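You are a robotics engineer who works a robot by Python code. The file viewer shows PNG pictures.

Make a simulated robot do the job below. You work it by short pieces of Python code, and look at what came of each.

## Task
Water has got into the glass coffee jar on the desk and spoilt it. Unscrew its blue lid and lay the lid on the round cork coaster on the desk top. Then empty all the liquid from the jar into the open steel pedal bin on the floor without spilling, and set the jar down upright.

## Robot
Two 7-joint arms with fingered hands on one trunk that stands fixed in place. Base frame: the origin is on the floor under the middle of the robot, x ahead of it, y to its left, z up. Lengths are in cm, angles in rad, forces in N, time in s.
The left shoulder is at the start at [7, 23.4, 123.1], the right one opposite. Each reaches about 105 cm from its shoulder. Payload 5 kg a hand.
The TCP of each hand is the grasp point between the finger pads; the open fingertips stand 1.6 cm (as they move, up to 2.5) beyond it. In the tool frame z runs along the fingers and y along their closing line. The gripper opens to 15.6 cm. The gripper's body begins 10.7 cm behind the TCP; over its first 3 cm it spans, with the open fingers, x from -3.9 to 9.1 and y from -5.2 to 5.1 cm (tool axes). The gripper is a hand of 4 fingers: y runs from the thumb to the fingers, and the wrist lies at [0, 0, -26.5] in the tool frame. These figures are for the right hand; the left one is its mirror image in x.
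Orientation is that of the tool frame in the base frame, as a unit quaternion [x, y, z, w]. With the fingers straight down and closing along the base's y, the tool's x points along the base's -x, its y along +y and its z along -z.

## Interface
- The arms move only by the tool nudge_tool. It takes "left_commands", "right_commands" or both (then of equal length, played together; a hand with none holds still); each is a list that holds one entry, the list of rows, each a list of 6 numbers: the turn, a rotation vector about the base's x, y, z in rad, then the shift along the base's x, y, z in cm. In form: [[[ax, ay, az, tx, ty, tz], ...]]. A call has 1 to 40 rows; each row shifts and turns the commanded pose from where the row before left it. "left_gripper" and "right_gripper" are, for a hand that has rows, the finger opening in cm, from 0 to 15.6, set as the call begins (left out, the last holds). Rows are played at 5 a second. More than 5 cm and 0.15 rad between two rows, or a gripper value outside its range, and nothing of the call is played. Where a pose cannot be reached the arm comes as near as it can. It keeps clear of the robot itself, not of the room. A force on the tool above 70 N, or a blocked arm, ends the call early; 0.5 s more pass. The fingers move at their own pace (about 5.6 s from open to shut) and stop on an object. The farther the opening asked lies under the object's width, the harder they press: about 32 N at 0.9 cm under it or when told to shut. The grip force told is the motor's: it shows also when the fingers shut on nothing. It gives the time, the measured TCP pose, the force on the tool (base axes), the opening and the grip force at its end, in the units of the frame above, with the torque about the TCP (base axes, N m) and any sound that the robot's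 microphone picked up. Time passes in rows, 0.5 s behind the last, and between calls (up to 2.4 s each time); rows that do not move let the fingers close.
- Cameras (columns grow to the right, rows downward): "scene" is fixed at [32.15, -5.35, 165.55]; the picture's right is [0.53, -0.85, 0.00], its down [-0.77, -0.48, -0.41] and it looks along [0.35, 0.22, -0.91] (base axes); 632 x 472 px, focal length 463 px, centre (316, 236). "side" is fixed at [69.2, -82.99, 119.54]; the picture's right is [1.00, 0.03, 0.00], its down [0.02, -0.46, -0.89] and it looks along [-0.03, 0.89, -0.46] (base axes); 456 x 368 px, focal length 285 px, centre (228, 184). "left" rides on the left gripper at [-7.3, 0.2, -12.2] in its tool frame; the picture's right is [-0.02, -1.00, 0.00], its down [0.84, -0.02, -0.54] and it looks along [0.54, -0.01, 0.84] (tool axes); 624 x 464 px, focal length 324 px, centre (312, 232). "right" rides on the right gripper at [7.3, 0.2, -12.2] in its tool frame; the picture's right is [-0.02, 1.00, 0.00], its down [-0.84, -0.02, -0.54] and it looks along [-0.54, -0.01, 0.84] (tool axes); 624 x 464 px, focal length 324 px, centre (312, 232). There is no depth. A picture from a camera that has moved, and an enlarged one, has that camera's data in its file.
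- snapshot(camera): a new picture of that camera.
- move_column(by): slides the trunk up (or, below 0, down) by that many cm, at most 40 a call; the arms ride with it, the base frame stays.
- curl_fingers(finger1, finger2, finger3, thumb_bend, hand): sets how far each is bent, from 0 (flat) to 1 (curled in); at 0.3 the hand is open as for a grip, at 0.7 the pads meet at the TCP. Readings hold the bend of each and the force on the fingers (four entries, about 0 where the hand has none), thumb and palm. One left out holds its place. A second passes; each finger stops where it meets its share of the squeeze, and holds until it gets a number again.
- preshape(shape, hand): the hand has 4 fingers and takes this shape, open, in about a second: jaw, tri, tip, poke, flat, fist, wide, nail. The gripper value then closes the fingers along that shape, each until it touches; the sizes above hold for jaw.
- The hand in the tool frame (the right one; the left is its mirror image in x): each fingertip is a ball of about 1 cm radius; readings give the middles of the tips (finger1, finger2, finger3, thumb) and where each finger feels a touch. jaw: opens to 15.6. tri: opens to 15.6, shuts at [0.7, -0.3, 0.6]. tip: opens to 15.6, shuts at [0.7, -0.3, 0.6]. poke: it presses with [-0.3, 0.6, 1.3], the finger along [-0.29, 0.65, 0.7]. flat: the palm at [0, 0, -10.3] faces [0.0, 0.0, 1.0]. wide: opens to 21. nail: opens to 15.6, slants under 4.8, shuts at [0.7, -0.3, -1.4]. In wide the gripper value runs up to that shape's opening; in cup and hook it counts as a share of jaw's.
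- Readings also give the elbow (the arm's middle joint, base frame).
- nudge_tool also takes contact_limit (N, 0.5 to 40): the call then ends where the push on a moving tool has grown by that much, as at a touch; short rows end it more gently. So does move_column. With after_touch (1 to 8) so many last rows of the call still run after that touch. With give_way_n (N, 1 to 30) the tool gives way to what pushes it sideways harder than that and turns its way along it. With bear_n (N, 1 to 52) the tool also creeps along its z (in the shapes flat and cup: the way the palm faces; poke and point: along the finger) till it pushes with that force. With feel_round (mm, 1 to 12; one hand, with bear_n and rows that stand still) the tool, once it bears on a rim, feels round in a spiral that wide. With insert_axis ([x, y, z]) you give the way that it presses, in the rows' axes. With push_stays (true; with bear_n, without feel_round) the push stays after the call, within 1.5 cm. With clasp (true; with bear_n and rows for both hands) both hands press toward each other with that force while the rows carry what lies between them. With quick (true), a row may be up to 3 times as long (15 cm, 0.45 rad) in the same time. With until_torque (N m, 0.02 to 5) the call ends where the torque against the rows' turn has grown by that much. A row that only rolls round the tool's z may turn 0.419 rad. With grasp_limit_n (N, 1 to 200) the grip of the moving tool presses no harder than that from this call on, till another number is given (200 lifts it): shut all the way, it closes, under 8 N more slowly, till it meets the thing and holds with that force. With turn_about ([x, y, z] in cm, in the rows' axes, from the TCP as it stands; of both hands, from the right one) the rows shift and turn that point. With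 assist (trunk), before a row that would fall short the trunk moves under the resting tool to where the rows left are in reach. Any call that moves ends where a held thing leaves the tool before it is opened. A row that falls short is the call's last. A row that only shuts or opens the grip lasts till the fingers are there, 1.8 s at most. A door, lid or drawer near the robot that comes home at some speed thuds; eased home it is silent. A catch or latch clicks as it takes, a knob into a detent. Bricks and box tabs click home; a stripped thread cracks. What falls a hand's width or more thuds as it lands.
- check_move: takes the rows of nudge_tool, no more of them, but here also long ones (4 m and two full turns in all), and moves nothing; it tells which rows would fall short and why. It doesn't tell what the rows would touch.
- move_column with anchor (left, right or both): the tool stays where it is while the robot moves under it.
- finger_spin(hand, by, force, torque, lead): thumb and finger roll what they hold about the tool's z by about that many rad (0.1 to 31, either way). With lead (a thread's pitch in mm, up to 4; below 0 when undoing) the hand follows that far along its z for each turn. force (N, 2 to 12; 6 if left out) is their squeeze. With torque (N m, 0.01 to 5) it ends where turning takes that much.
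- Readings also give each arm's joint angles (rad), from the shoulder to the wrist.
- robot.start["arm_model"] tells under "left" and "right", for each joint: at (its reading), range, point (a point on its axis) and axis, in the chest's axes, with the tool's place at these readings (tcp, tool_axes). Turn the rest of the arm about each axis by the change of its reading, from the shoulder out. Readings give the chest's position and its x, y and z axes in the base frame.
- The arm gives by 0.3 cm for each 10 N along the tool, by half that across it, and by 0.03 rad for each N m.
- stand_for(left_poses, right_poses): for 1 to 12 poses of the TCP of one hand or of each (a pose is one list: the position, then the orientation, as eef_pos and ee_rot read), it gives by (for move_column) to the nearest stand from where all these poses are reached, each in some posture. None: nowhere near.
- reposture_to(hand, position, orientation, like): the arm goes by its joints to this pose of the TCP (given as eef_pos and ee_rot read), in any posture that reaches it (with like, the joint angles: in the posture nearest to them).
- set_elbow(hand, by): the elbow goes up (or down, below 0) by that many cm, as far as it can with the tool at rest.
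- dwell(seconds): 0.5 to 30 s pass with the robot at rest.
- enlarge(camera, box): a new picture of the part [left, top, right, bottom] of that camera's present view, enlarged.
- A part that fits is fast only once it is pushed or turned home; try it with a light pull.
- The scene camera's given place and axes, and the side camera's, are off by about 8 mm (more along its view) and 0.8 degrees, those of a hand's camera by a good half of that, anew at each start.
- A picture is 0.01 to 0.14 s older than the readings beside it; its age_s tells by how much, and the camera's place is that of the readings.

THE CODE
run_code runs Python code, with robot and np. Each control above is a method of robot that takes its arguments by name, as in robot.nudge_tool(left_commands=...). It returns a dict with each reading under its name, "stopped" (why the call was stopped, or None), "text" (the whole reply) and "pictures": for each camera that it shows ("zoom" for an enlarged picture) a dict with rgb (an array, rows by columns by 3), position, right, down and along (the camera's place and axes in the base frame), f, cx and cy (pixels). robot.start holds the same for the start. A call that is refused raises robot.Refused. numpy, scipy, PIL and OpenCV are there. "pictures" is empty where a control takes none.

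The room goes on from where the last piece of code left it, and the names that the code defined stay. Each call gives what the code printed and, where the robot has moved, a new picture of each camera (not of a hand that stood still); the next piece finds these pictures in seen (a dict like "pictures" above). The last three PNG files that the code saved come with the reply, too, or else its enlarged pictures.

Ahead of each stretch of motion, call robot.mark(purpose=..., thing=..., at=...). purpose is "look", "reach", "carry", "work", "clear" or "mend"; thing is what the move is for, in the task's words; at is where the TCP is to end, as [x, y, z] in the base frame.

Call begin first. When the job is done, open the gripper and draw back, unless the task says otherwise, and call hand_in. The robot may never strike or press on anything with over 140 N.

Request:
begin()

```text
The code runs in /workdir/runs/start0.
time_s: 0.0
left_eef_pos: [61.02, 39.22, 115.65]
left_ee_rot: [0.0, 1.0, -0.001, 0.0]
left_wrist_force: [-0.3, 0.5, -0.7]
left_wrist_torque: [0.02, -0.03, 0.03]
left_grip_width: 15.58
left_grasp_force: 0.0
left_shape: jaw
left_bend: [0.3, 0.3, 0.3, 0.3]
left_finger forces: [0.1, 0.1, 0.1, 0.0, 0.1, 0.0]
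left_fingertips: [[-2.24, 8.76, 0.57], [2.23, 8.91, 0.6], [2.2, -8.69, 0.59], [-2.15, -8.77, 0.66]]
left_joint angles: [1.567, 1.108, -1.122, 1.417, -1.646, 2.011, -1.279]
left_elbow: [25.27, 53.33, 124.58]
right_eef_pos: [60.49, -12.46, 113.83]
right_ee_rot: [0.0, 1.0, 0.0, 0.0]
right_wrist_force: [0.2, -0.2, -0.2]
right_wrist_torque: [0.03, -0.02, 0.0]
right_grip_width: 15.58
right_grasp_force: 0.1
right_shape: jaw
right_bend: [0.3, 0.3, 0.3, 0.3]
right_finger forces: [0.0, 0.1, 0.0, 0.0, 0.1, 0.0]
right_fingertips: [[2.2, 8.64, 0.53], [-2.11, 8.73, 0.56], [-2.19, -8.72, 0.69], [2.26, -8.72, 0.65]]
right_joint angles: [1.485, 0.691, -1.077, 1.855, 1.632, -2.011, -0.41]
right_elbow: [35.92, -43.32, 122.11]
trunk travel left (down, up): [-61.6, 32.4]
chest position: [0.05, 0.01, 123.12]
chest axes: [[1.0, 0.0, -0.0002], [0.0, 1.0, -0.0001], [0.0002, 0.0001, 1.0]]
at 0 s; pictures: scene, right, left, side
```

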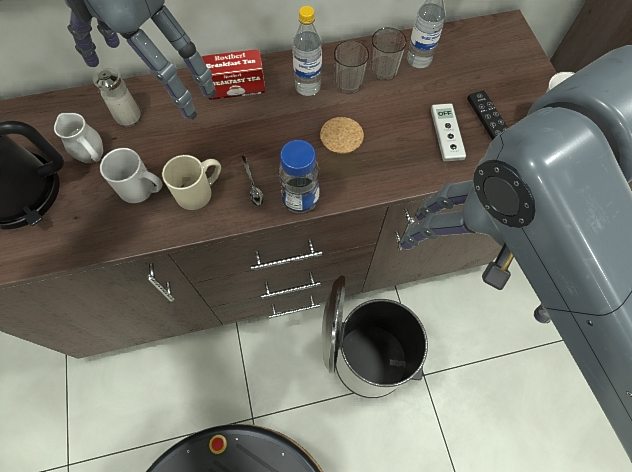

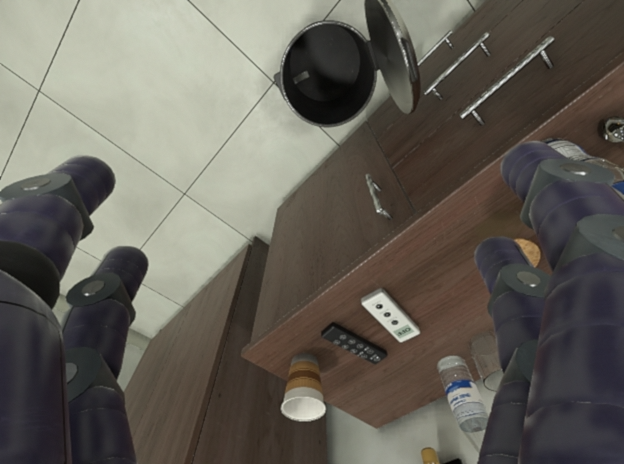

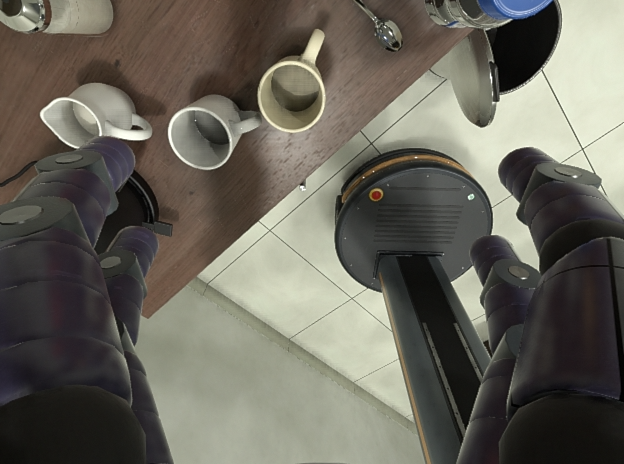

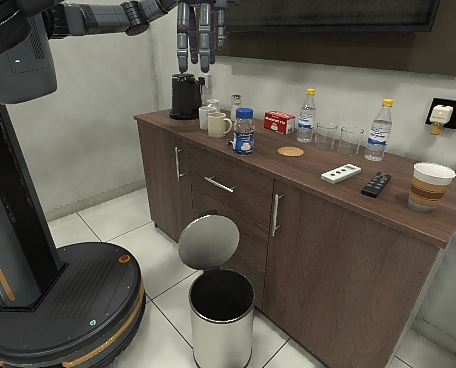

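```python
import json
from PIL import Image
s=robot.start
print(s.keys())
print(json.dumps(s['arm_model'],default=lambda o:np.array(o).tolist()))
for k,p in s['pictures'].items():
    print(k,{a:(np.round(b,4).tolist() if a!='rgb' else b.shape) for a,b in p.items()})
z1=robot.enlarge(camera='scene',box=[250,105,380,225])
z2=robot.enlarge(camera='side',box=[215,95,315,170])
z3=robot.enlarge(camera='scene',box=[300,260,450,410])
for i,z in enumerate([z1,z2,z3]):
    p=z['pictures']['zoom'];print({a:(np.round(b,4).tolist() if a!='rgb' else b.shape) for a,b in p.items()})
```

```text
dict_keys(['stopped', 'text', 'time_s', 'left_eef_pos', 'left_ee_rot', 'left_wrist_force', 'left_wrist_torque', 'left_grip_width', 'left_grasp_force', 'left_shape', 'left_bend', 'left_finger forces', 'left_fingertips', 'left_joint angles', 'left_elbow', 'right_eef_pos', 'right_ee_rot', 'right_wrist_force', 'right_wrist_torque', 'right_grip_width', 'right_grasp_force', 'right_shape', 'right_bend', 'right_finger forces', 'right_fingertips', 'right_joint angles', 'right_elbow', 'trunk travel left (down, up)', 'chest position', 'chest axes', 'pictures', 'arm_model'])
{"left": {"at": [1.56661, 1.10863, -1.1219, 1.41651, -1.64585, 2.00992, -1.27985], "range": [[-1.15192, 2.96706], [-0.40143, 2.56563], [-2.56563, 2.56563], [0.03491, 2.51327], [-2.86234, 2.86234], [-2.00713, 2.00713], [-3.00197, 3.00197]], "point": [[6.98, 15.69, 0.01], [6.98, 23.35, 0.01], [11.68, 32.78, -0.01], [25.3, 53.48, 1.37], [38.06, 53.08, 6.89], [61.04, 39.12, 19.12], [61.04, 39.12, 13.62]], "axis": [[0.0, -1.0, -0.0001], [0.0041, -0.0001, 1.0], [-0.4459, -0.8951, 0.0017], [0.3848, -0.1934, -0.9025], [-0.8671, 0.2595, -0.4253], [0.2867, 0.958, 0.0], [-0.0001, 0.0001, 1.0]], "slides": [false, false, false, false, false, false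, false], "tcp": [61.04, 39.12, -7.35], "tool_axes": [[-1.0, -0.0001, -0.0001], [-0.0001, 1.0, -0.0001], [0.0001, -0.0001, -1.0]]}, "right": {"at": [1.48493, 0.69045, -1.07757, 1.85476, 1.63153, -2.0101, -0.40963], "range": [[-1.15192, 2.96706], [-0.40143, 2.56563], [-2.56563, 2.56563], [0.03491, 2.51327], [-2.86234, 2.86234], [-2.00713, 2.00713], [-3.00197, 3.00197]], "point": [[6.98, -15.71, 0.01], [6.98, -23.37, 0.01], [15.08, -30.09, -0.69], [35.94, -43.52, -0.92], [43.78, -33.68, 5.01], [60.36, -12.52, 17.24], [60.36, -12.52, 11.74]], "axis": [[0.0, -1.0, -0.0001], [-0.0856, 0.0001, -0.9963], [0.7681, -0.6369, -0.0661], [-0.2251, -0.3651, 0.9033], [0.3602, 0.8303, 0.4254], [0.9173, -0.3982, 0.0004], [0.0004, 0.0, -1.0]], "slides": [false, false, false, false, false, false, false], "tcp": [60.37, -12.52, -9.23], "tool_axes": [[-1.0, -0.0001, -0.0004], [-0.0001, 1.0, 0.0], [0.0004, 0.0, -1.0]]}}
scene {'position': [32.15, -5.35, 165.55], 'right': [0.5268, -0.85, 0.0], 'down': [-0.7748, -0.4802, -0.4111], 'along': [0.3495, 0.2166, -0.9116], 'f': 463.1, 'cx': 316.0, 'cy': 236.0, 'age_s': 0.038, 'rgb': (472, 632, 3)}
right {'position': [53.05, -12.33, 126.0], 'right': [0.0233, 0.9997, -0.0024], 'down': [0.8376, -0.0182, 0.5461], 'along': [0.5458, -0.0147, -0.8377], 'f': 324.5, 'cx': 312.0, 'cy': 232.0, 'age_s': 0.032, 'rgb': (464, 624, 3)}
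left {'position': [68.41, 39.3, 127.72], 'right': [0.0252, -0.9997, 0.0006], 'down': [-0.838, -0.0208, 0.5453], 'along': [-0.545, -0.0142, -0.8383], 'f': 324.5, 'cx': 312.0, 'cy': 232.0, 'age_s': 0.05, 'rgb': (464, 624, 3)}
side {'position': [69.2, -82.99, 119.54], 'right': [0.9994, 0.034, 0.0], 'down': [0.0158, -0.4626, -0.8864], 'along': [-0.0302, 0.8859, -0.4629], 'f': 285.2, 'cx': 228.0, 'cy': 184.0, 'age_s': 0.038, 'rgb': (368, 456, 3)}
{'position': [32.15, -5.35, 165.55], 'right': [0.5268, -0.85, 0.0], 'down': [-0.7748, -0.4802, -0.4111], 'along': [0.3495, 0.2166, -0.9116], 'f': 1821.4, 'cx': 319.9, 'cy': 515.3, 'age_s': 0.038, 'rgb': (472, 632, 3)}
{'position': [69.2, -82.99, 119.54], 'right': [0.9994, 0.034, 0.0], 'down': [0.0158, -0.4626, -0.8864], 'along': [-0.0302, 0.8859, -0.4629], 'f': 1300.5, 'cx': 59.3, 'cy': 418.8, 'age_s': 0.038, 'rgb': (368, 456, 3)}
{'position': [32.15, -5.35, 165.55], 'right': [0.5268, -0.85, 0.0], 'down': [-0.7748, -0.4802, -0.4111], 'along': [0.3495, 0.2166, -0.9116], 'f': 1457.1, 'cx': 130.3, 'cy': -75.5, 'age_s': 0.038, 'rgb': (472, 632, 3)}
at 0 s; pictures: 002_zoom.png, 003_zoom.png, 004_zoom.png
```

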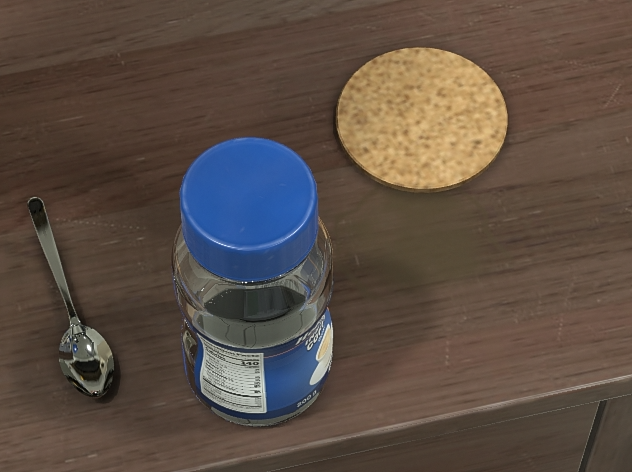

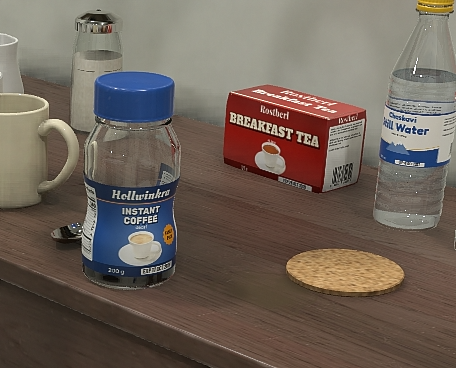

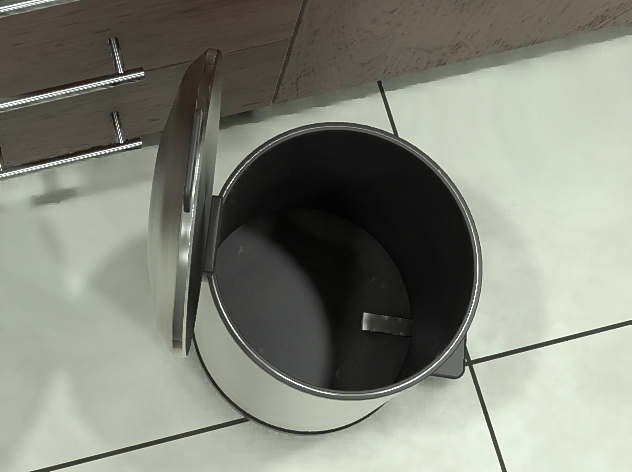

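```python
P=dict(s['pictures'])
Z1,Z2,Z3=[z['pictures']['zoom'] for z in (z1,z2,z3)]
def ray(p,u,v):
    d=np.array(p['along'])+np.array(p['right'])*(u-p['cx'])/p['f']+np.array(p['down'])*(v-p['cy'])/p['f']
    return np.array(p['position'],float),d/np.linalg.norm(d)
def tri(*obs):
    A=np.zeros((3,3));b=np.zeros(3);R=[]
    for p,u,v in obs:
        o,d=ray(p,u,v);M=np.eye(3)-np.outer(d,d);A+=M;b+=M@o;R.append((o,M))
    x=np.linalg.solve(A,b)
    return x.round(2),[round(float(np.linalg.norm(M@(x-o))),2) for o,M in R]
def onz(p,u,v,z):
    o,d=ray(p,u,v);return o+d*(z-o[2])/d[2]
def proj(p,x):
    d=np.array(x,float)-np.array(p['position']);w=d@np.array(p['along'])
    return np.stack([p['cx']+p['f']*(d@np.array(p['right']))/w,p['cy']+p['f']*(d@np.array(p['down']))/w],-1)
print('lid top',tri((Z1,248.5,192),(Z2,135,80)))
print('coaster',tri((Z1,422,117),(Z2,345,269)))
z4=robot.enlarge(camera='side',box=[160,200,290,368]);Z4=z4['pictures']['zoom']
z5=robot.enlarge(camera='side',box=[213,100,279,160]);Z5=z5['pictures']['zoom']
z6=robot.enlarge(camera='right',box=[260,0,440,135]);Z6=z6['pictures']['zoom']
```

```text
lid top (array([71.55, 22.87, 95.09]), [0.19, 0.19])
coaster (array([90.2 , 23.6 , 78.83]), [0.14, 0.14])
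at 0 s; pictures: 005_zoom.png, 006_zoom.png, 007_zoom.png
```

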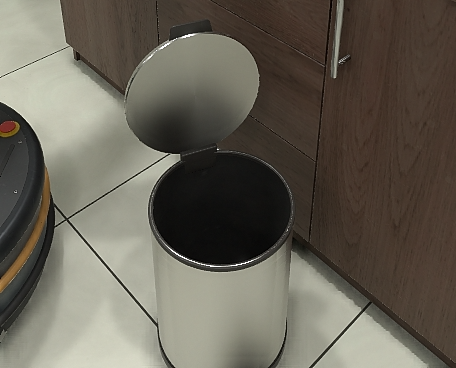

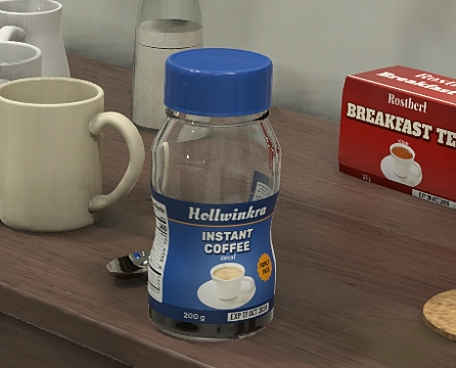

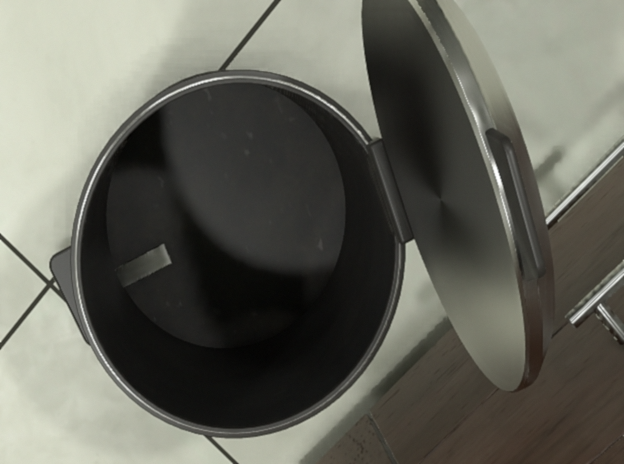

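```python
from scipy.optimize import least_squares
from scipy.spatial.transform import Rotation as Rot
import cv2
def fitcirc(obs,x0):
    def f(x):
        return [np.linalg.norm(onz(p,u,v,x[2])[:2]-x[:2])-x[3] for p,pts in obs for u,v in pts]
    r=least_squares(f,x0);return r.x.round(2),np.abs(r.fun).max().round(2)
rim=[(Z3,[(335,122),(482,265),(350,400),(260,372),(440,165),(250,155),(447,357)]),
(Z4,[(149,210),(294,208),(222,271),(230,151),(170,253),(275,251)]),
(Z6,[(232,70),(71,260),(228,437),(404,270),(120,130),(120,388),(350,385)])]
print('rim',fitcirc(rim,[60,0,35,11]))
print('rim2',fitcirc(rim[:2],[60,0,35,11]),fitcirc(rim[1:],[60,0,35,11]))
print('hinge',tri((Z3,212,235),(Z4,199,153),(Z6,388,190)))
print('binlid top',tri((Z3,193,162),(Z4,190,25),(Z6,520,205)))
# lid
print('lid',fitcirc([(Z1,[(248,138),(181,192),(316,190),(250,247),(200,231),(296,229),(200,154),(296,154)]),(Z5,[(166,62),(272,63),(219,48),(219,73)])],[71.5,23,95,3.3]))
print('coaster',fitcirc([(Z1,[(420,47),(337,117),(508,119),(424,188)]),(Z2,[(286,268),(404,272),(345,248),(345,292)])],[90,23,79,4.7]))
for u,v in [(0,283),(168,247),(387,203),(470,186),(519,9),(0,100)]:
    print('edge',onz(P['scene'],u,v,78.3).round(1))
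for u,v in [(134,116),(447,242),(280,173)]:
    print('edge s',onz(P['side'],u,v,78.3).round(1))
print('corner',tri((P['side'],447,242),(P['right'],242,355)))
# jar profile from side
c=np.array([71.55,22.87])
for v,l,r in [(62,166,272),(100,164,271),(115,166,268),(130,157,277),(150,152,281),(185,151,280),(215,153,275),(235,154,272),(265,149,275),(290,148,275),(310,149,274)]:
    out=[]
    for u in (l,r):
        o,d=ray(Z5,u,v);t=((c-o[:2])@d[:2])/(d[:2]@d[:2]);out.append(o+t*d)
    print(v,((out[0]+out[1])/2).round(2),np.linalg.norm(out[0]-out[1]).round(2))
z7=robot.enlarge(camera='left',box=[400,0,580,135]);Z7=z7['pictures']['zoom']
z8=robot.enlarge(camera='right',box=[490,100,624,280]);Z8=z8['pictures']['zoom']
z9=robot.enlarge(camera='scene',box=[80,0,480,300]);Z9=z9['pictures']['zoom']
```

```text
rim (array([64.93, -8.08, 34.66, 12.4 ]), np.float64(0.89))
rim2 (array([64.68, -7.54, 34.06, 12.46]), np.float64(0.42)) (array([65.03, -8.7 , 35.44, 12.3 ]), np.float64(0.73))
hinge (array([60.08,  2.68, 35.56]), [0.64, 0.36, 0.79])
binlid top (array([58.71,  5.11, 61.79]), [0.58, 0.18, 0.66])
lid (array([71.44, 22.84, 95.15,  3.11]), np.float64(0.33))
coaster (array([90.15, 23.54, 78.94,  5.08]), np.float64(0.29))
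edge [24.  63.1 78.3]
edge [47.6 39.8 78.3]
edge [80.2  6.6 78.3]
edge [93.4 -6.8 78.3]
edge [150.1   4.4  78.3]
edge [56.2 98.1 78.3]
edge s [ 9.6 78.5 78.3]
edge s [116.7 -30.5  78.3]
edge s [83.8  4.5 78.3]
corner (array([117.23, -30.17,  78.36]), [0.41, 0.41])
62 [71.68 22.77 95.06] 6.35
100 [71.65 22.77 92.77] 6.47
115 [71.64 22.78 91.85] 6.2
130 [71.66 22.74 90.94] 7.32
150 [71.66 22.72 89.7 ] 7.91
185 [71.66 22.72 87.5 ] 7.98
215 [71.62 22.73 85.57] 7.61
235 [71.59 22.74 84.26] 7.4
265 [71.57 22.72 82.29] 7.97
290 [71.58 22.71 80.62] 8.09
310 [71.61 22.72 79.26] 8.01
at 0 s; pictures: 008_zoom.png, 009_zoom.png, 010_zoom.png
```

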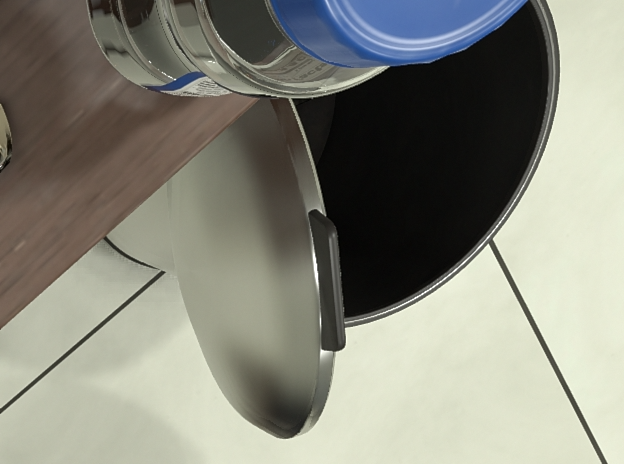

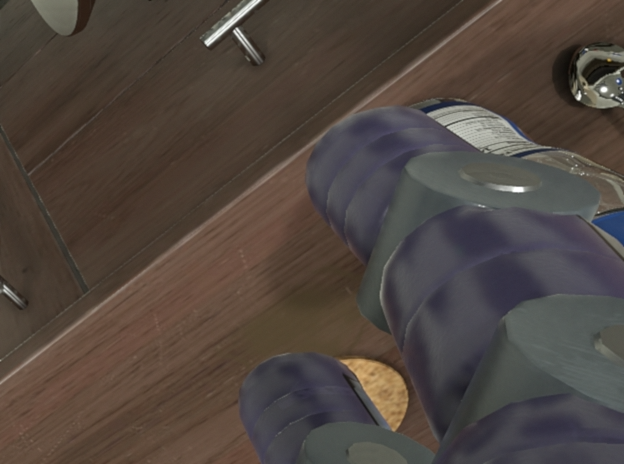

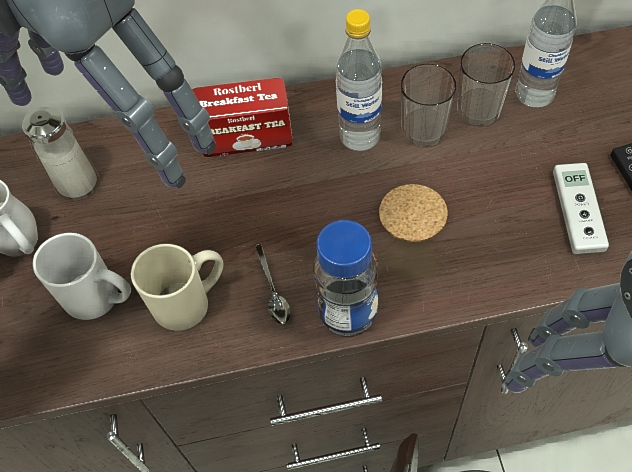

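```python
AM=s['arm_model']
def fk(side,q,chest=123.12,full=False):
    m=AM[side];R=np.eye(3);t=np.zeros(3);pts=[]
    for i in range(7):
        a=np.array(m['axis'][i]);a=a/np.linalg.norm(a);p=np.array(m['point'][i])
        pts.append(R@p+t+[0,0,chest])
        Ri=Rot.from_rotvec(a*(q[i]-m['at'][i])).as_matrix()
        t=t+R@(p-Ri@p);R=R@Ri
    pos=R@np.array(m['tcp'])+t+[0,0,chest];Rt=R@np.array(m['tool_axes']).T
    return (pos,Rt,np.array(pts)) if full else (pos,Rt)
for q4 in [0.035,0.2,0.3,0.4,0.5,0.6,0.7,0.8,1.0]:
    q=list(AM['left']['at']);q[3]=q4
    _,_,pts=fk('left',q,full=True);print(q4,np.linalg.norm(pts[5]-pts[1]).round(2))
R0=Rot.from_quat([0,1,0,0])
for tl in [0,10,14,18,22]:
    Rq=Rot.from_rotvec([0,-np.radians(tl),0])*Rot.from_rotvec([0,0,np.pi])*R0
    print(tl,Rq.apply([0,0,1]).round(2),robot.stand_for(left_poses=[[90.1,23.55,81.5]+Rq.as_quat().tolist()])['text'])
for n,(u,v,z) in dict(spoonbowl=(279,308,79),spoonend=(259,246,79),mughandle=(221,265,85),mug=(163,270,88),bottle=(360,135,78.3),glass1=(424,128,78.3),glass2=(480,108,78.3),tea=(292,146,78.3),remote=(574,253,79)).items():
    print(n,onz(Z9,u,v,z).round(1))
a=robot.enlarge(camera='scene',box=[50,0,230,135])
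b=robot.enlarge(camera='scene',box=[380,140,600,330])
c=robot.enlarge(camera='side',box=[130,0,260,100])
```

```text
0.035 77.69
0.2 77.35
0.3 76.89
0.4 76.24
0.5 75.41
0.6 74.38
0.7 73.17
0.8 71.78
1.0 68.47
0 [ 0.  0. -1.] by: None
10 [ 0.17  0.   -0.98] by: None
14 [ 0.24  0.   -0.97] by: None
18 [ 0.31  0.   -0.95] by: None
22 [ 0.37 -0.   -0.93] by: -10.0
spoonbowl [66.6 31.  79. ]
spoonend [73.4 39.1 79. ]
mughandle [65.5 38.5 85. ]
mug [59.9 42.6 88. ]
bottle [98.5 38.  78.3]
glass1 [104.9  30.4  78.3]
glass2 [113.   24.9  78.3]
tea [91.2 45.7 78.3]
remote [95.8  0.8 79. ]
at 0 s; pictures: scene, side, 016_zoom.png, 017_zoom.png, 018_zoom.png
```

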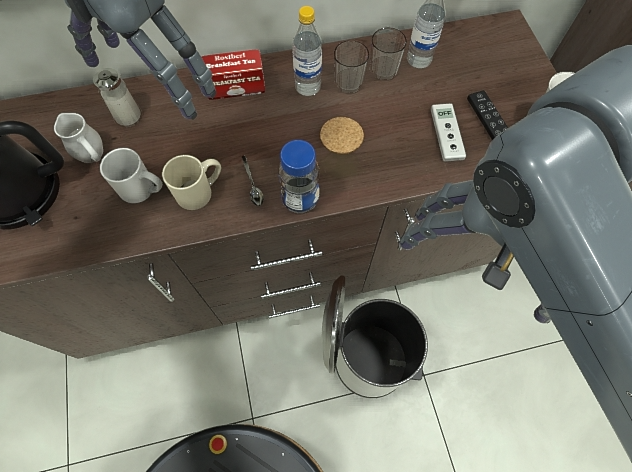

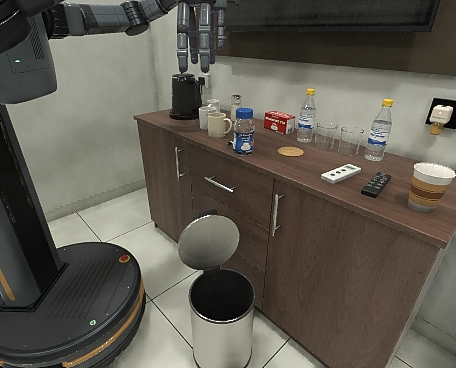

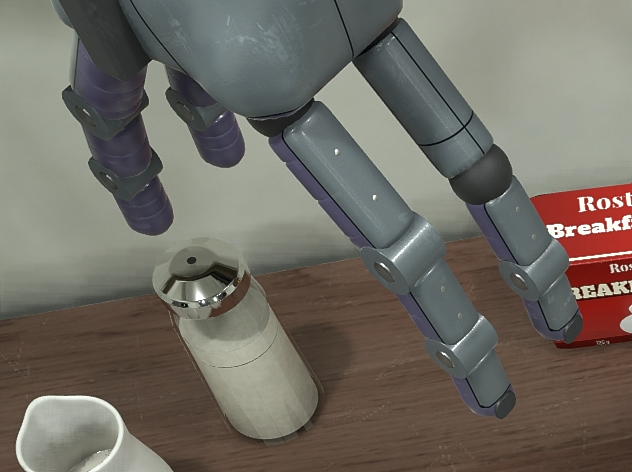

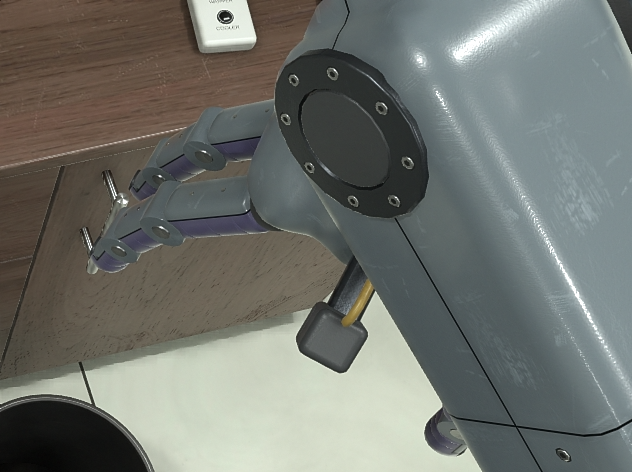

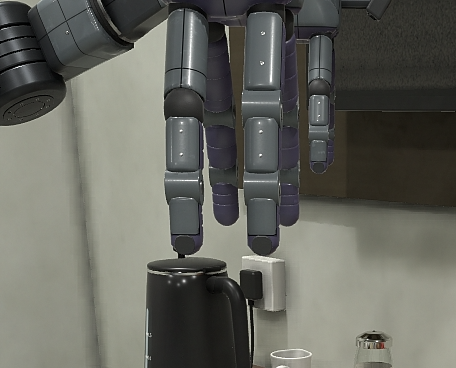

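```python
def RV(v): return Rot.from_rotvec(np.array(v,float))
def Rside(h,roll=0,pitch=0):
    h=np.radians(h);z=np.array([np.cos(h),np.sin(h),0]);x=np.array([0,0,1.]);y=np.cross(z,x)
    return Rot.from_matrix(np.stack([x,y,z],1))*RV([0,-np.radians(pitch),0])*RV([0,0,np.radians(roll)])
def Rlid(yaw,tilt):
    # yaw=0: fingers lean forward (+x), tool x forward
    return RV([0,0,yaw])*RV([0,-np.radians(tilt),0])*RV([0,0,np.pi])*R0
def rows_of(poses):
    return [list(map(float,np.r_[(b[1]*a[1].inv()).as_rotvec(),np.array(b[0])-np.array(a[0])])) for a,b in zip(poses[:-1],poses[1:])]
def pose(r,side): return (np.array(r[side+'_eef_pos'],float),Rot.from_quat(r[side+'_ee_rot']))
L0=pose(s,'left');Rr0=pose(s,'right')
J=np.array([71.55,22.82]);C=np.array([90.15,23.55])
for dz in [0,6,12]:
  for tilt in [16,19]:
    up=np.array([0,0,dz])
    ps=[L0]
    y0=-4.6
    ps.append((np.r_[J,101]+up,Rlid(y0,tilt)))
    for yw in np.linspace(y0,1.0,15): ps.append((np.r_[J,95]+up,Rlid(yw,tilt)))
    ps.append((np.r_[J,99]+up,Rlid(1.0,tilt)))
    ps.append((np.r_[C-[4,0],96]+up,Rlid(0.3,tilt)))
    ps.append((np.r_[C,81.5]+up,Rlid(0,tilt)))
    r=robot.check_move(left_commands=[rows_of(ps)]);print(dz,tilt,r['text'])
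print(r.keys())
for dz in [0,10]:
  for h in [40,50]:
    d=np.array([np.cos(np.radians(h)),np.sin(np.radians(h)),0]);G=np.r_[J,84.3+dz]
    ps=[Rr0,(G-13*d+[0,0,2],Rside(h)),(G,Rside(h))]
    print(dz,h,robot.check_move(right_commands=[rows_of(ps)])['text'])
```

```text
0 16 every row is in reach
left fingertips at the last pose, as now bent (base frame): [[88.2, 14.7, 80.4], [92.5, 14.7, 81.6], [92.5, 32.3, 81.6], [88.2, 32.3, 80.4]]
0 19 every row is in reach
left fingertips at the last pose, as now bent (base frame): [[88.3, 14.7, 80.3], [92.5, 14.7, 81.7], [92.5, 32.3, 81.7], [88.3, 32.3, 80.3]]
6 16 every row is in reach
left fingertips at the last pose, as now bent (base frame): [[88.2, 14.7, 86.4], [92.5, 14.7, 87.6], [92.5, 32.3, 87.6], [88.2, 32.3, 86.4]]
6 19 every row is in reach
left fingertips at the last pose, as now bent (base frame): [[88.3, 14.7, 86.3], [92.5, 14.7, 87.7], [92.5, 32.3, 87.7], [88.3, 32.3, 86.3]]
12 16 left hand would fall short: row 17 (row 17: joint 6, 7 at its end (1 is at the shoulder); short by 4.2 cm and 0.0 rad; another posture of the arm reaches the last pose; with assist the robot looks for a place from which the rows are in reach)
left fingertips at the last pose, as now bent (base frame): [[88.2, 14.7, 92.4], [92.5, 14.7, 93.6], [92.5, 32.3, 93.6], [88.2, 32.3, 92.4]]
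12 19 left hand would fall short: row 17 (row 17: joint 6, 7 at its end (1 is at the shoulder); short by 3.2 cm and 0.017 rad; another posture of the arm reaches the last pose; with assist the robot looks for a place from which the rows are in reach)
left fingertips at the last pose, as now bent (base frame): [[88.3, 14.7, 92.3], [92.5, 14.7, 93.7], [92.5, 32.3, 93.7], [88.3, 32.3, 92.3]]
dict_keys(['stopped', 'text', 'left hand would fall short', 'left fingertips at the last pose, as now bent (base frame)', 'pictures'])
0 40 every row is in reach
right fingertips at the last pose, as now bent (base frame): [[77.5, 16.5, 86.5], [77.5, 16.5, 82.1], [66.3, 29.8, 82.1], [66.3, 29.8, 86.5]]
0 50 every row is in reach
right fingertips at the last pose, as now bent (base frame): [[78.5, 17.6, 86.5], [78.5, 17.6, 82.1], [65.2, 28.8, 82.1], [65.2, 28.8, 86.5]]
10 40 every row is in reach
right fingertips at the last pose, as now bent (base frame): [[77.5, 16.5, 96.5], [77.5, 16.5, 92.1], [66.3, 29.8, 92.1], [66.3, 29.8, 96.5]]
10 50 every row is in reach
right fingertips at the last pose, as now bent (base frame): [[78.5, 17.6, 96.5], [78.5, 17.6, 92.1], [65.2, 28.8, 92.1], [65.2, 28.8, 96.5]]
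at 0 s; pictures: scene, side
```

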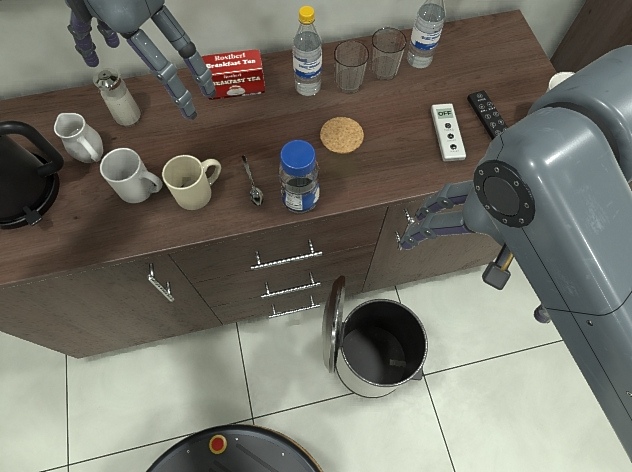

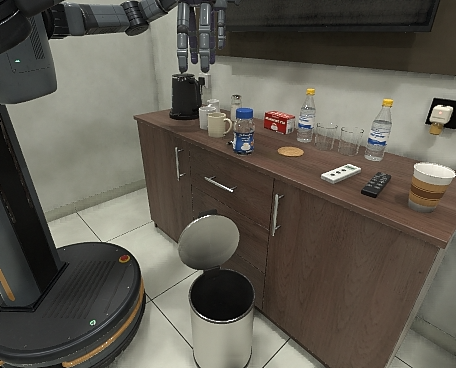

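```python
def ease(n,a=0.25):
    t=(np.arange(n)+0.5)/n;v=np.minimum(1,np.minimum(t,1-t)/a);return np.r_[0,np.cumsum(v)/v.sum()]
def lerp(A,B,u):
    return (A[0]+(B[0]-A[0])*u,RV((B[1]*A[1].inv()).as_rotvec()*u)*A[1])
def line(A,B,n,a=0.25): return [lerp(A,B,u) for u in ease(n,a)]
def mx(rows):
    r=np.array(rows);return np.linalg.norm(r[:,:3],axis=1).max().round(3),np.linalg.norm(r[:,3:],axis=1).max().round(2)
def show(r,sides=('left','right')):
    print('t',r['time_s'],'stopped',r['stopped'],'chest',r.get('chest position'))
    for sd in sides:
        print(sd,{k[len(sd)+1:]:v for k,v in r.items() if k.startswith(sd+'_')})
    print({k:v for k,v in r.items() if not k.startswith(('left_','right_','chest','trunk')) and k not in('text','pictures','time_s','stopped')})
H=45;d=np.array([np.cos(np.radians(H)),np.sin(np.radians(H)),0]);G=np.r_[J,84.4]
TILT=17;Y0=-4.6
Rpre=(G-9*d,Rside(H));Lpre=(np.r_[J,101.5],Rlid(Y0,TILT))
robot.mark(purpose='reach',thing='glass coffee jar and its blue lid',at=Rpre[0].tolist())
r=robot.move_column(by=-6)
lr=rows_of(line(pose(r,'left'),Lpre,24));rr=rows_of(line(pose(r,'right'),Rpre,24))
print(mx(lr),mx(rr))
ck=robot.check_move(left_commands=[lr],right_commands=[rr]);print(ck['text'])
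if ck['text'].startswith('every'):
    r=robot.nudge_tool(left_commands=[lr],right_commands=[rr],left_gripper=8.5,right_gripper=11.5)
    Lc,Rc=Lpre,Rpre
show(r)
```

```text
(np.float64(0.082), np.float64(1.18)) (np.float64(0.144), np.float64(2.09))
every row is in reach
left fingertips at the last pose, as now bent (base frame): [[80.5, 21.8, 100.2], [80.0, 26.0, 101.5], [62.5, 24.0, 101.5], [63.0, 19.8, 100.2]]
right fingertips at the last pose, as now bent (base frame): [[71.8, 10.7, 86.6], [71.8, 10.7, 82.2], [59.5, 23.0, 82.2], [59.5, 23.0, 86.6]]
t 6.4 stopped None chest [0.01, 0.01, 117.02]
left {'eef_pos': [71.5, 22.81, 101.47], 'ee_rot': [0.657, 0.739, 0.097, -0.112], 'wrist_force': [-0.6, -0.3, 0.0], 'wrist_torque': [0.0, -0.01, 0.01], 'grip_width': 8.43, 'grasp_force': 0.1, 'shape': 'jaw', 'bend': [0.48, 0.48, 0.48, 0.48], 'finger forces': [0.0, 0.0, 0.0, 0.0, 0.0, 0.1], 'fingertips': [[-2.18, 5.21, 0.57], [2.21, 5.31, 0.59], [2.31, -5.18, 0.55], [-2.2, -5.18, 0.63]], 'joint angles': [1.775, 0.562, -1.642, 1.093, -1.679, 1.861, -2.543], 'elbow': [37.72, 39.47, 123.4]}
right {'eef_pos': [65.25, 16.52, 84.33], 'ee_rot': [0.653, 0.271, 0.654, -0.271], 'wrist_force': [-0.1, -0.3, 0.0], 'wrist_torque': [-0.01, 0.0, 0.02], 'grip_width': 11.13, 'grasp_force': 0.1, 'shape': 'jaw', 'bend': [0.41, 0.41, 0.41, 0.42], 'finger forces': [0.0, 0.1, 0.0, 0.0, 0.0, 0.1], 'fingertips': [[2.22, 6.66, 0.75], [-2.23, 6.75, 0.71], [-2.23, -6.7, 0.73], [2.2, -6.7, 0.65]], 'joint angles': [0.012, 0.11, -0.693, 1.824, 0.464, -0.202, 1.208], 'elbow': [10.0, -25.18, 82.39]}
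{"left joints allow a turn about the tool's z of": [0.349, -5.585], "right joints allow a turn about the tool's z of": [1.047, -5.934]}
at 6 s; pictures: scene, right, left, side
```

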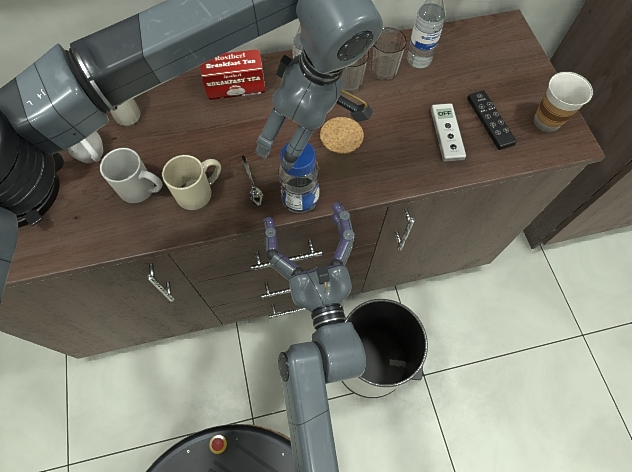

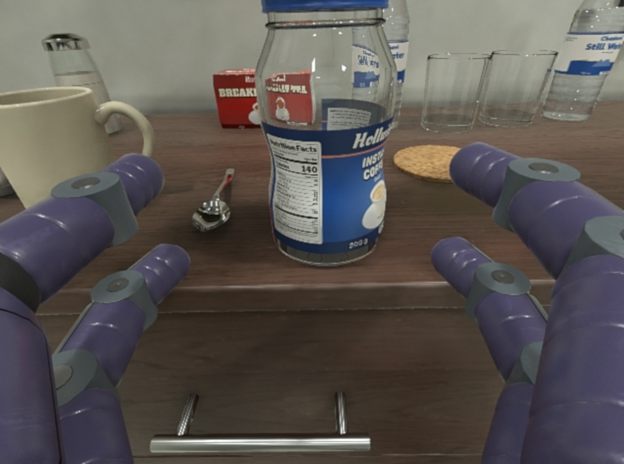

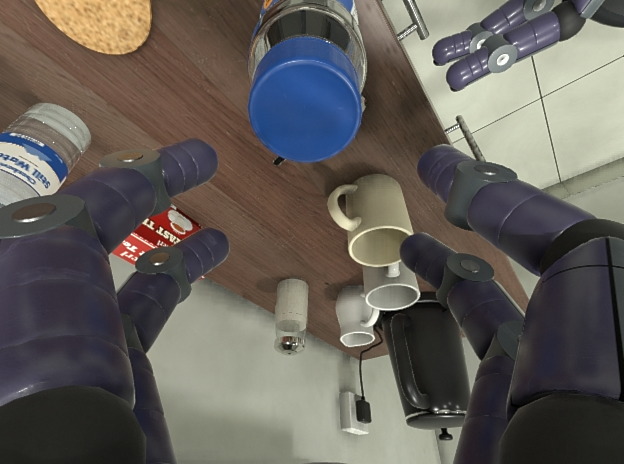

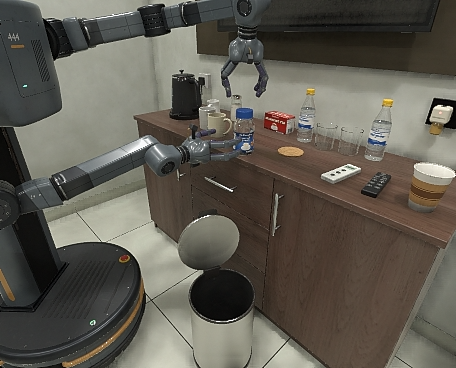

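```python
S1=dict(seen);r1=r
def tips(r,sd):
    p,R=pose(r,sd);return p+R.apply(np.array(r[sd+'_fingertips']))
def circ(c,z,rad,n=48):
    a=np.linspace(0,2*np.pi,n,endpoint=False);return np.c_[c[0]+rad*np.cos(a),c[1]+rad*np.sin(a),np.full(n,z)]
def overlay(p,name,pts=(),balls=(),sc=2):
    im=cv2.resize(np.ascontiguousarray(p['rgb']),None,fx=sc,fy=sc,interpolation=cv2.INTER_CUBIC)
    for X in pts:
        for u,v in proj(p,X)*sc:
            if abs(u)<5000 and abs(v)<5000: cv2.circle(im,(int(u),int(v)),1,(255,0,0),-1)
    for X in balls:
        w=(X-np.array(p['position']))@np.array(p['along'])
        if w>1:
            u,v=proj(p,X)*sc;cv2.circle(im,(int(u),int(v)),int(sc*p['f']/w),(0,255,0),1)
    Image.fromarray(im).save(name)
def jarpts(J,dz=0): return [circ(J,95.1+dz,3.15),circ(J,92.5+dz,3.2),circ(J,78.5+dz,3.9)]
T=list(tips(r,'left'))+list(tips(r,'right'))
Za=robot.enlarge(camera='side',box=[175,60,310,169])['pictures']['zoom']
overlay(S1['left'],'a.png',jarpts(J)+[circ(C,78.9,5)],T);overlay(S1['right'],'b.png',jarpts(J)+[circ(C,78.9,5)],T);overlay(Za,'c.png',jarpts(J),T)
```

```text
at 6 s; pictures: a.png, b.png, c.png
```

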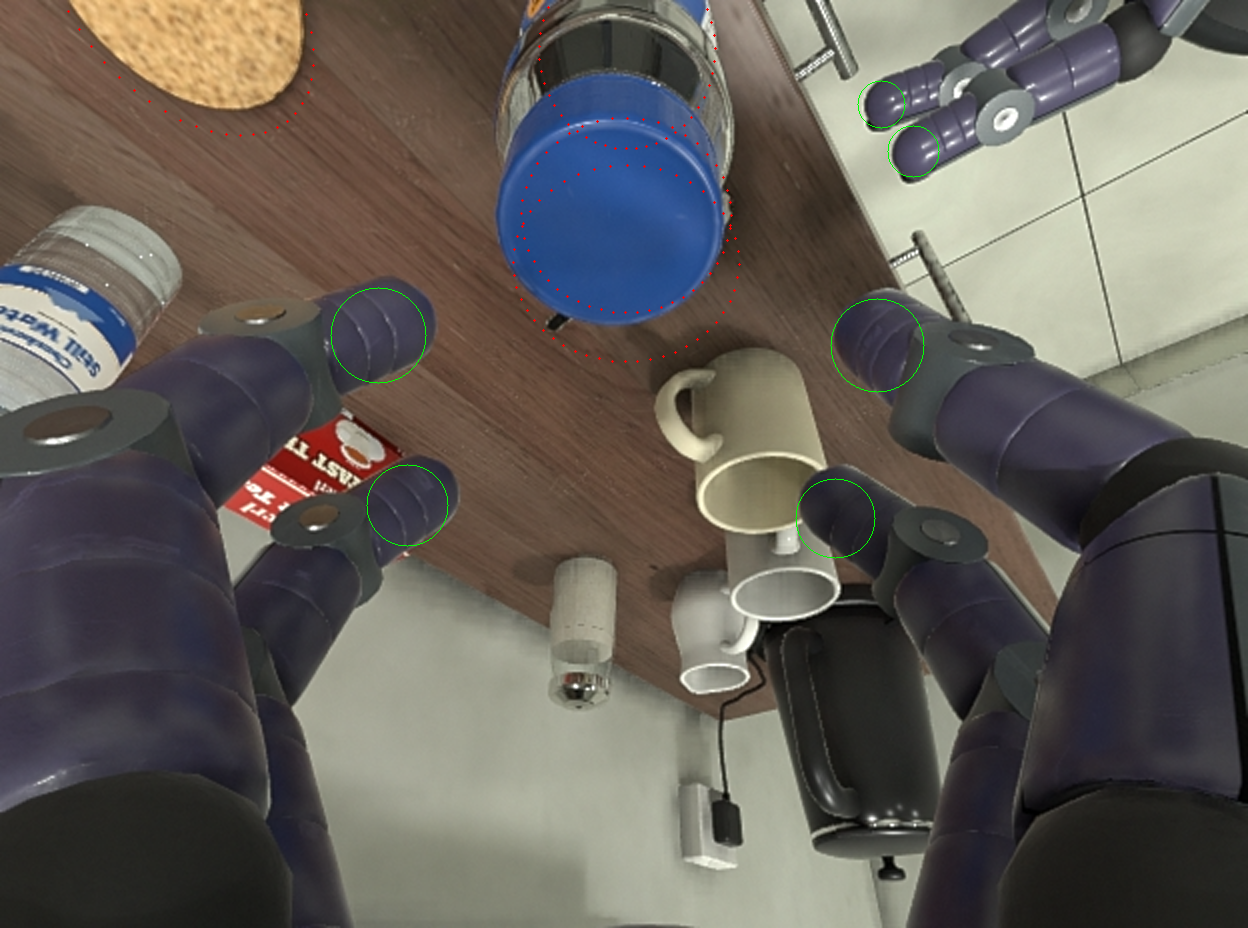

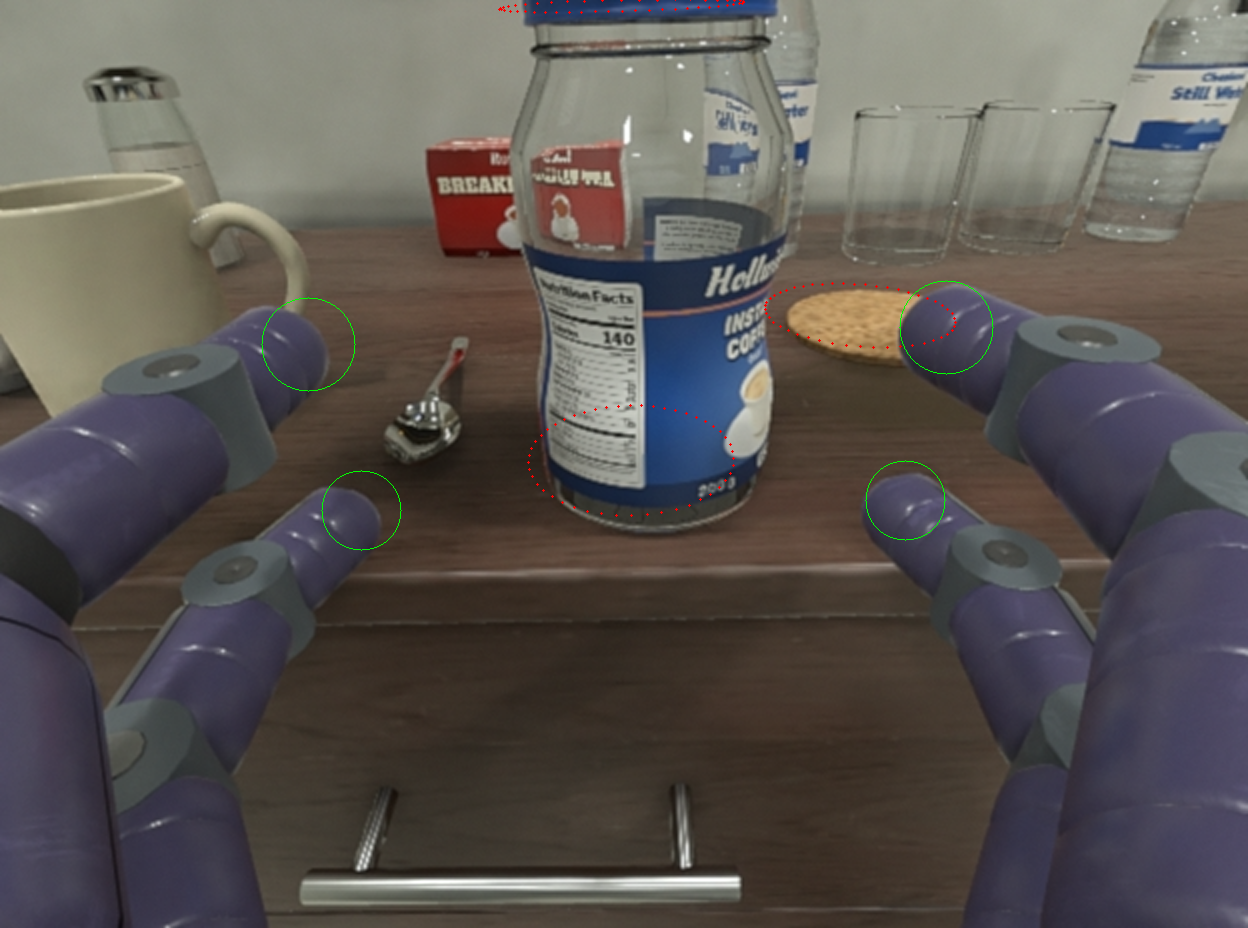

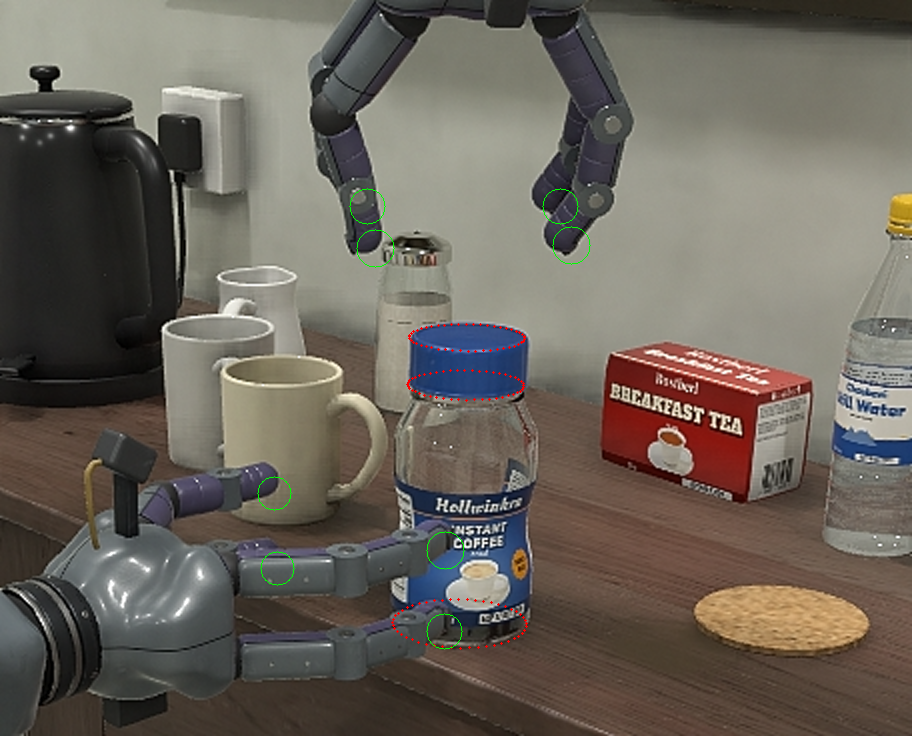

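```python
Zb=robot.enlarge(camera='scene',box=[245,125,375,235])['pictures']['zoom']
overlay(Zb,'a.png',jarpts(J)+[circ(C,78.9,5)],T)
Zc=robot.enlarge(camera='side',box=[205,72,281,133])['pictures']['zoom']
overlay(Zc,'b.png',jarpts(J),T)
Zd=robot.enlarge(camera='side',box=[192,112,268,173])['pictures']['zoom']
overlay(Zd,'c.png',jarpts(J),T)
for Z in (Zb,Zc,Zd,S1['left'],S1['right']): print((proj(Z,np.array(T))*2).round(0).tolist())
```

```text
[[719.0, -65.0], [534.0, -180.0], [292.0, 207.0], [495.0, 327.0], [913.0, 698.0], [907.0, 787.0], [345.0, 906.0], [330.0, 825.0]]
[[656.0, 294.0], [636.0, 225.0], [294.0, 226.0], [306.0, 300.0], [432.0, 836.0], [430.0, 981.0], [133.0, 868.0], [128.0, 736.0]]
[[812.0, -186.0], [792.0, -255.0], [450.0, -254.0], [462.0, -180.0], [588.0, 356.0], [586.0, 501.0], [289.0, 388.0], [284.0, 256.0]]
[[379.0, 336.0], [407.0, 506.0], [836.0, 519.0], [878.0, 346.0], [731.0, -285.0], [715.0, -294.0], [882.0, 104.0], [914.0, 152.0]]
[[813.0, -395.0], [670.0, -408.0], [279.0, -710.0], [475.0, -723.0], [946.0, 328.0], [906.0, 501.0], [361.0, 511.0], [308.0, 345.0]]
at 6 s; pictures: a.png, b.png, c.png
```

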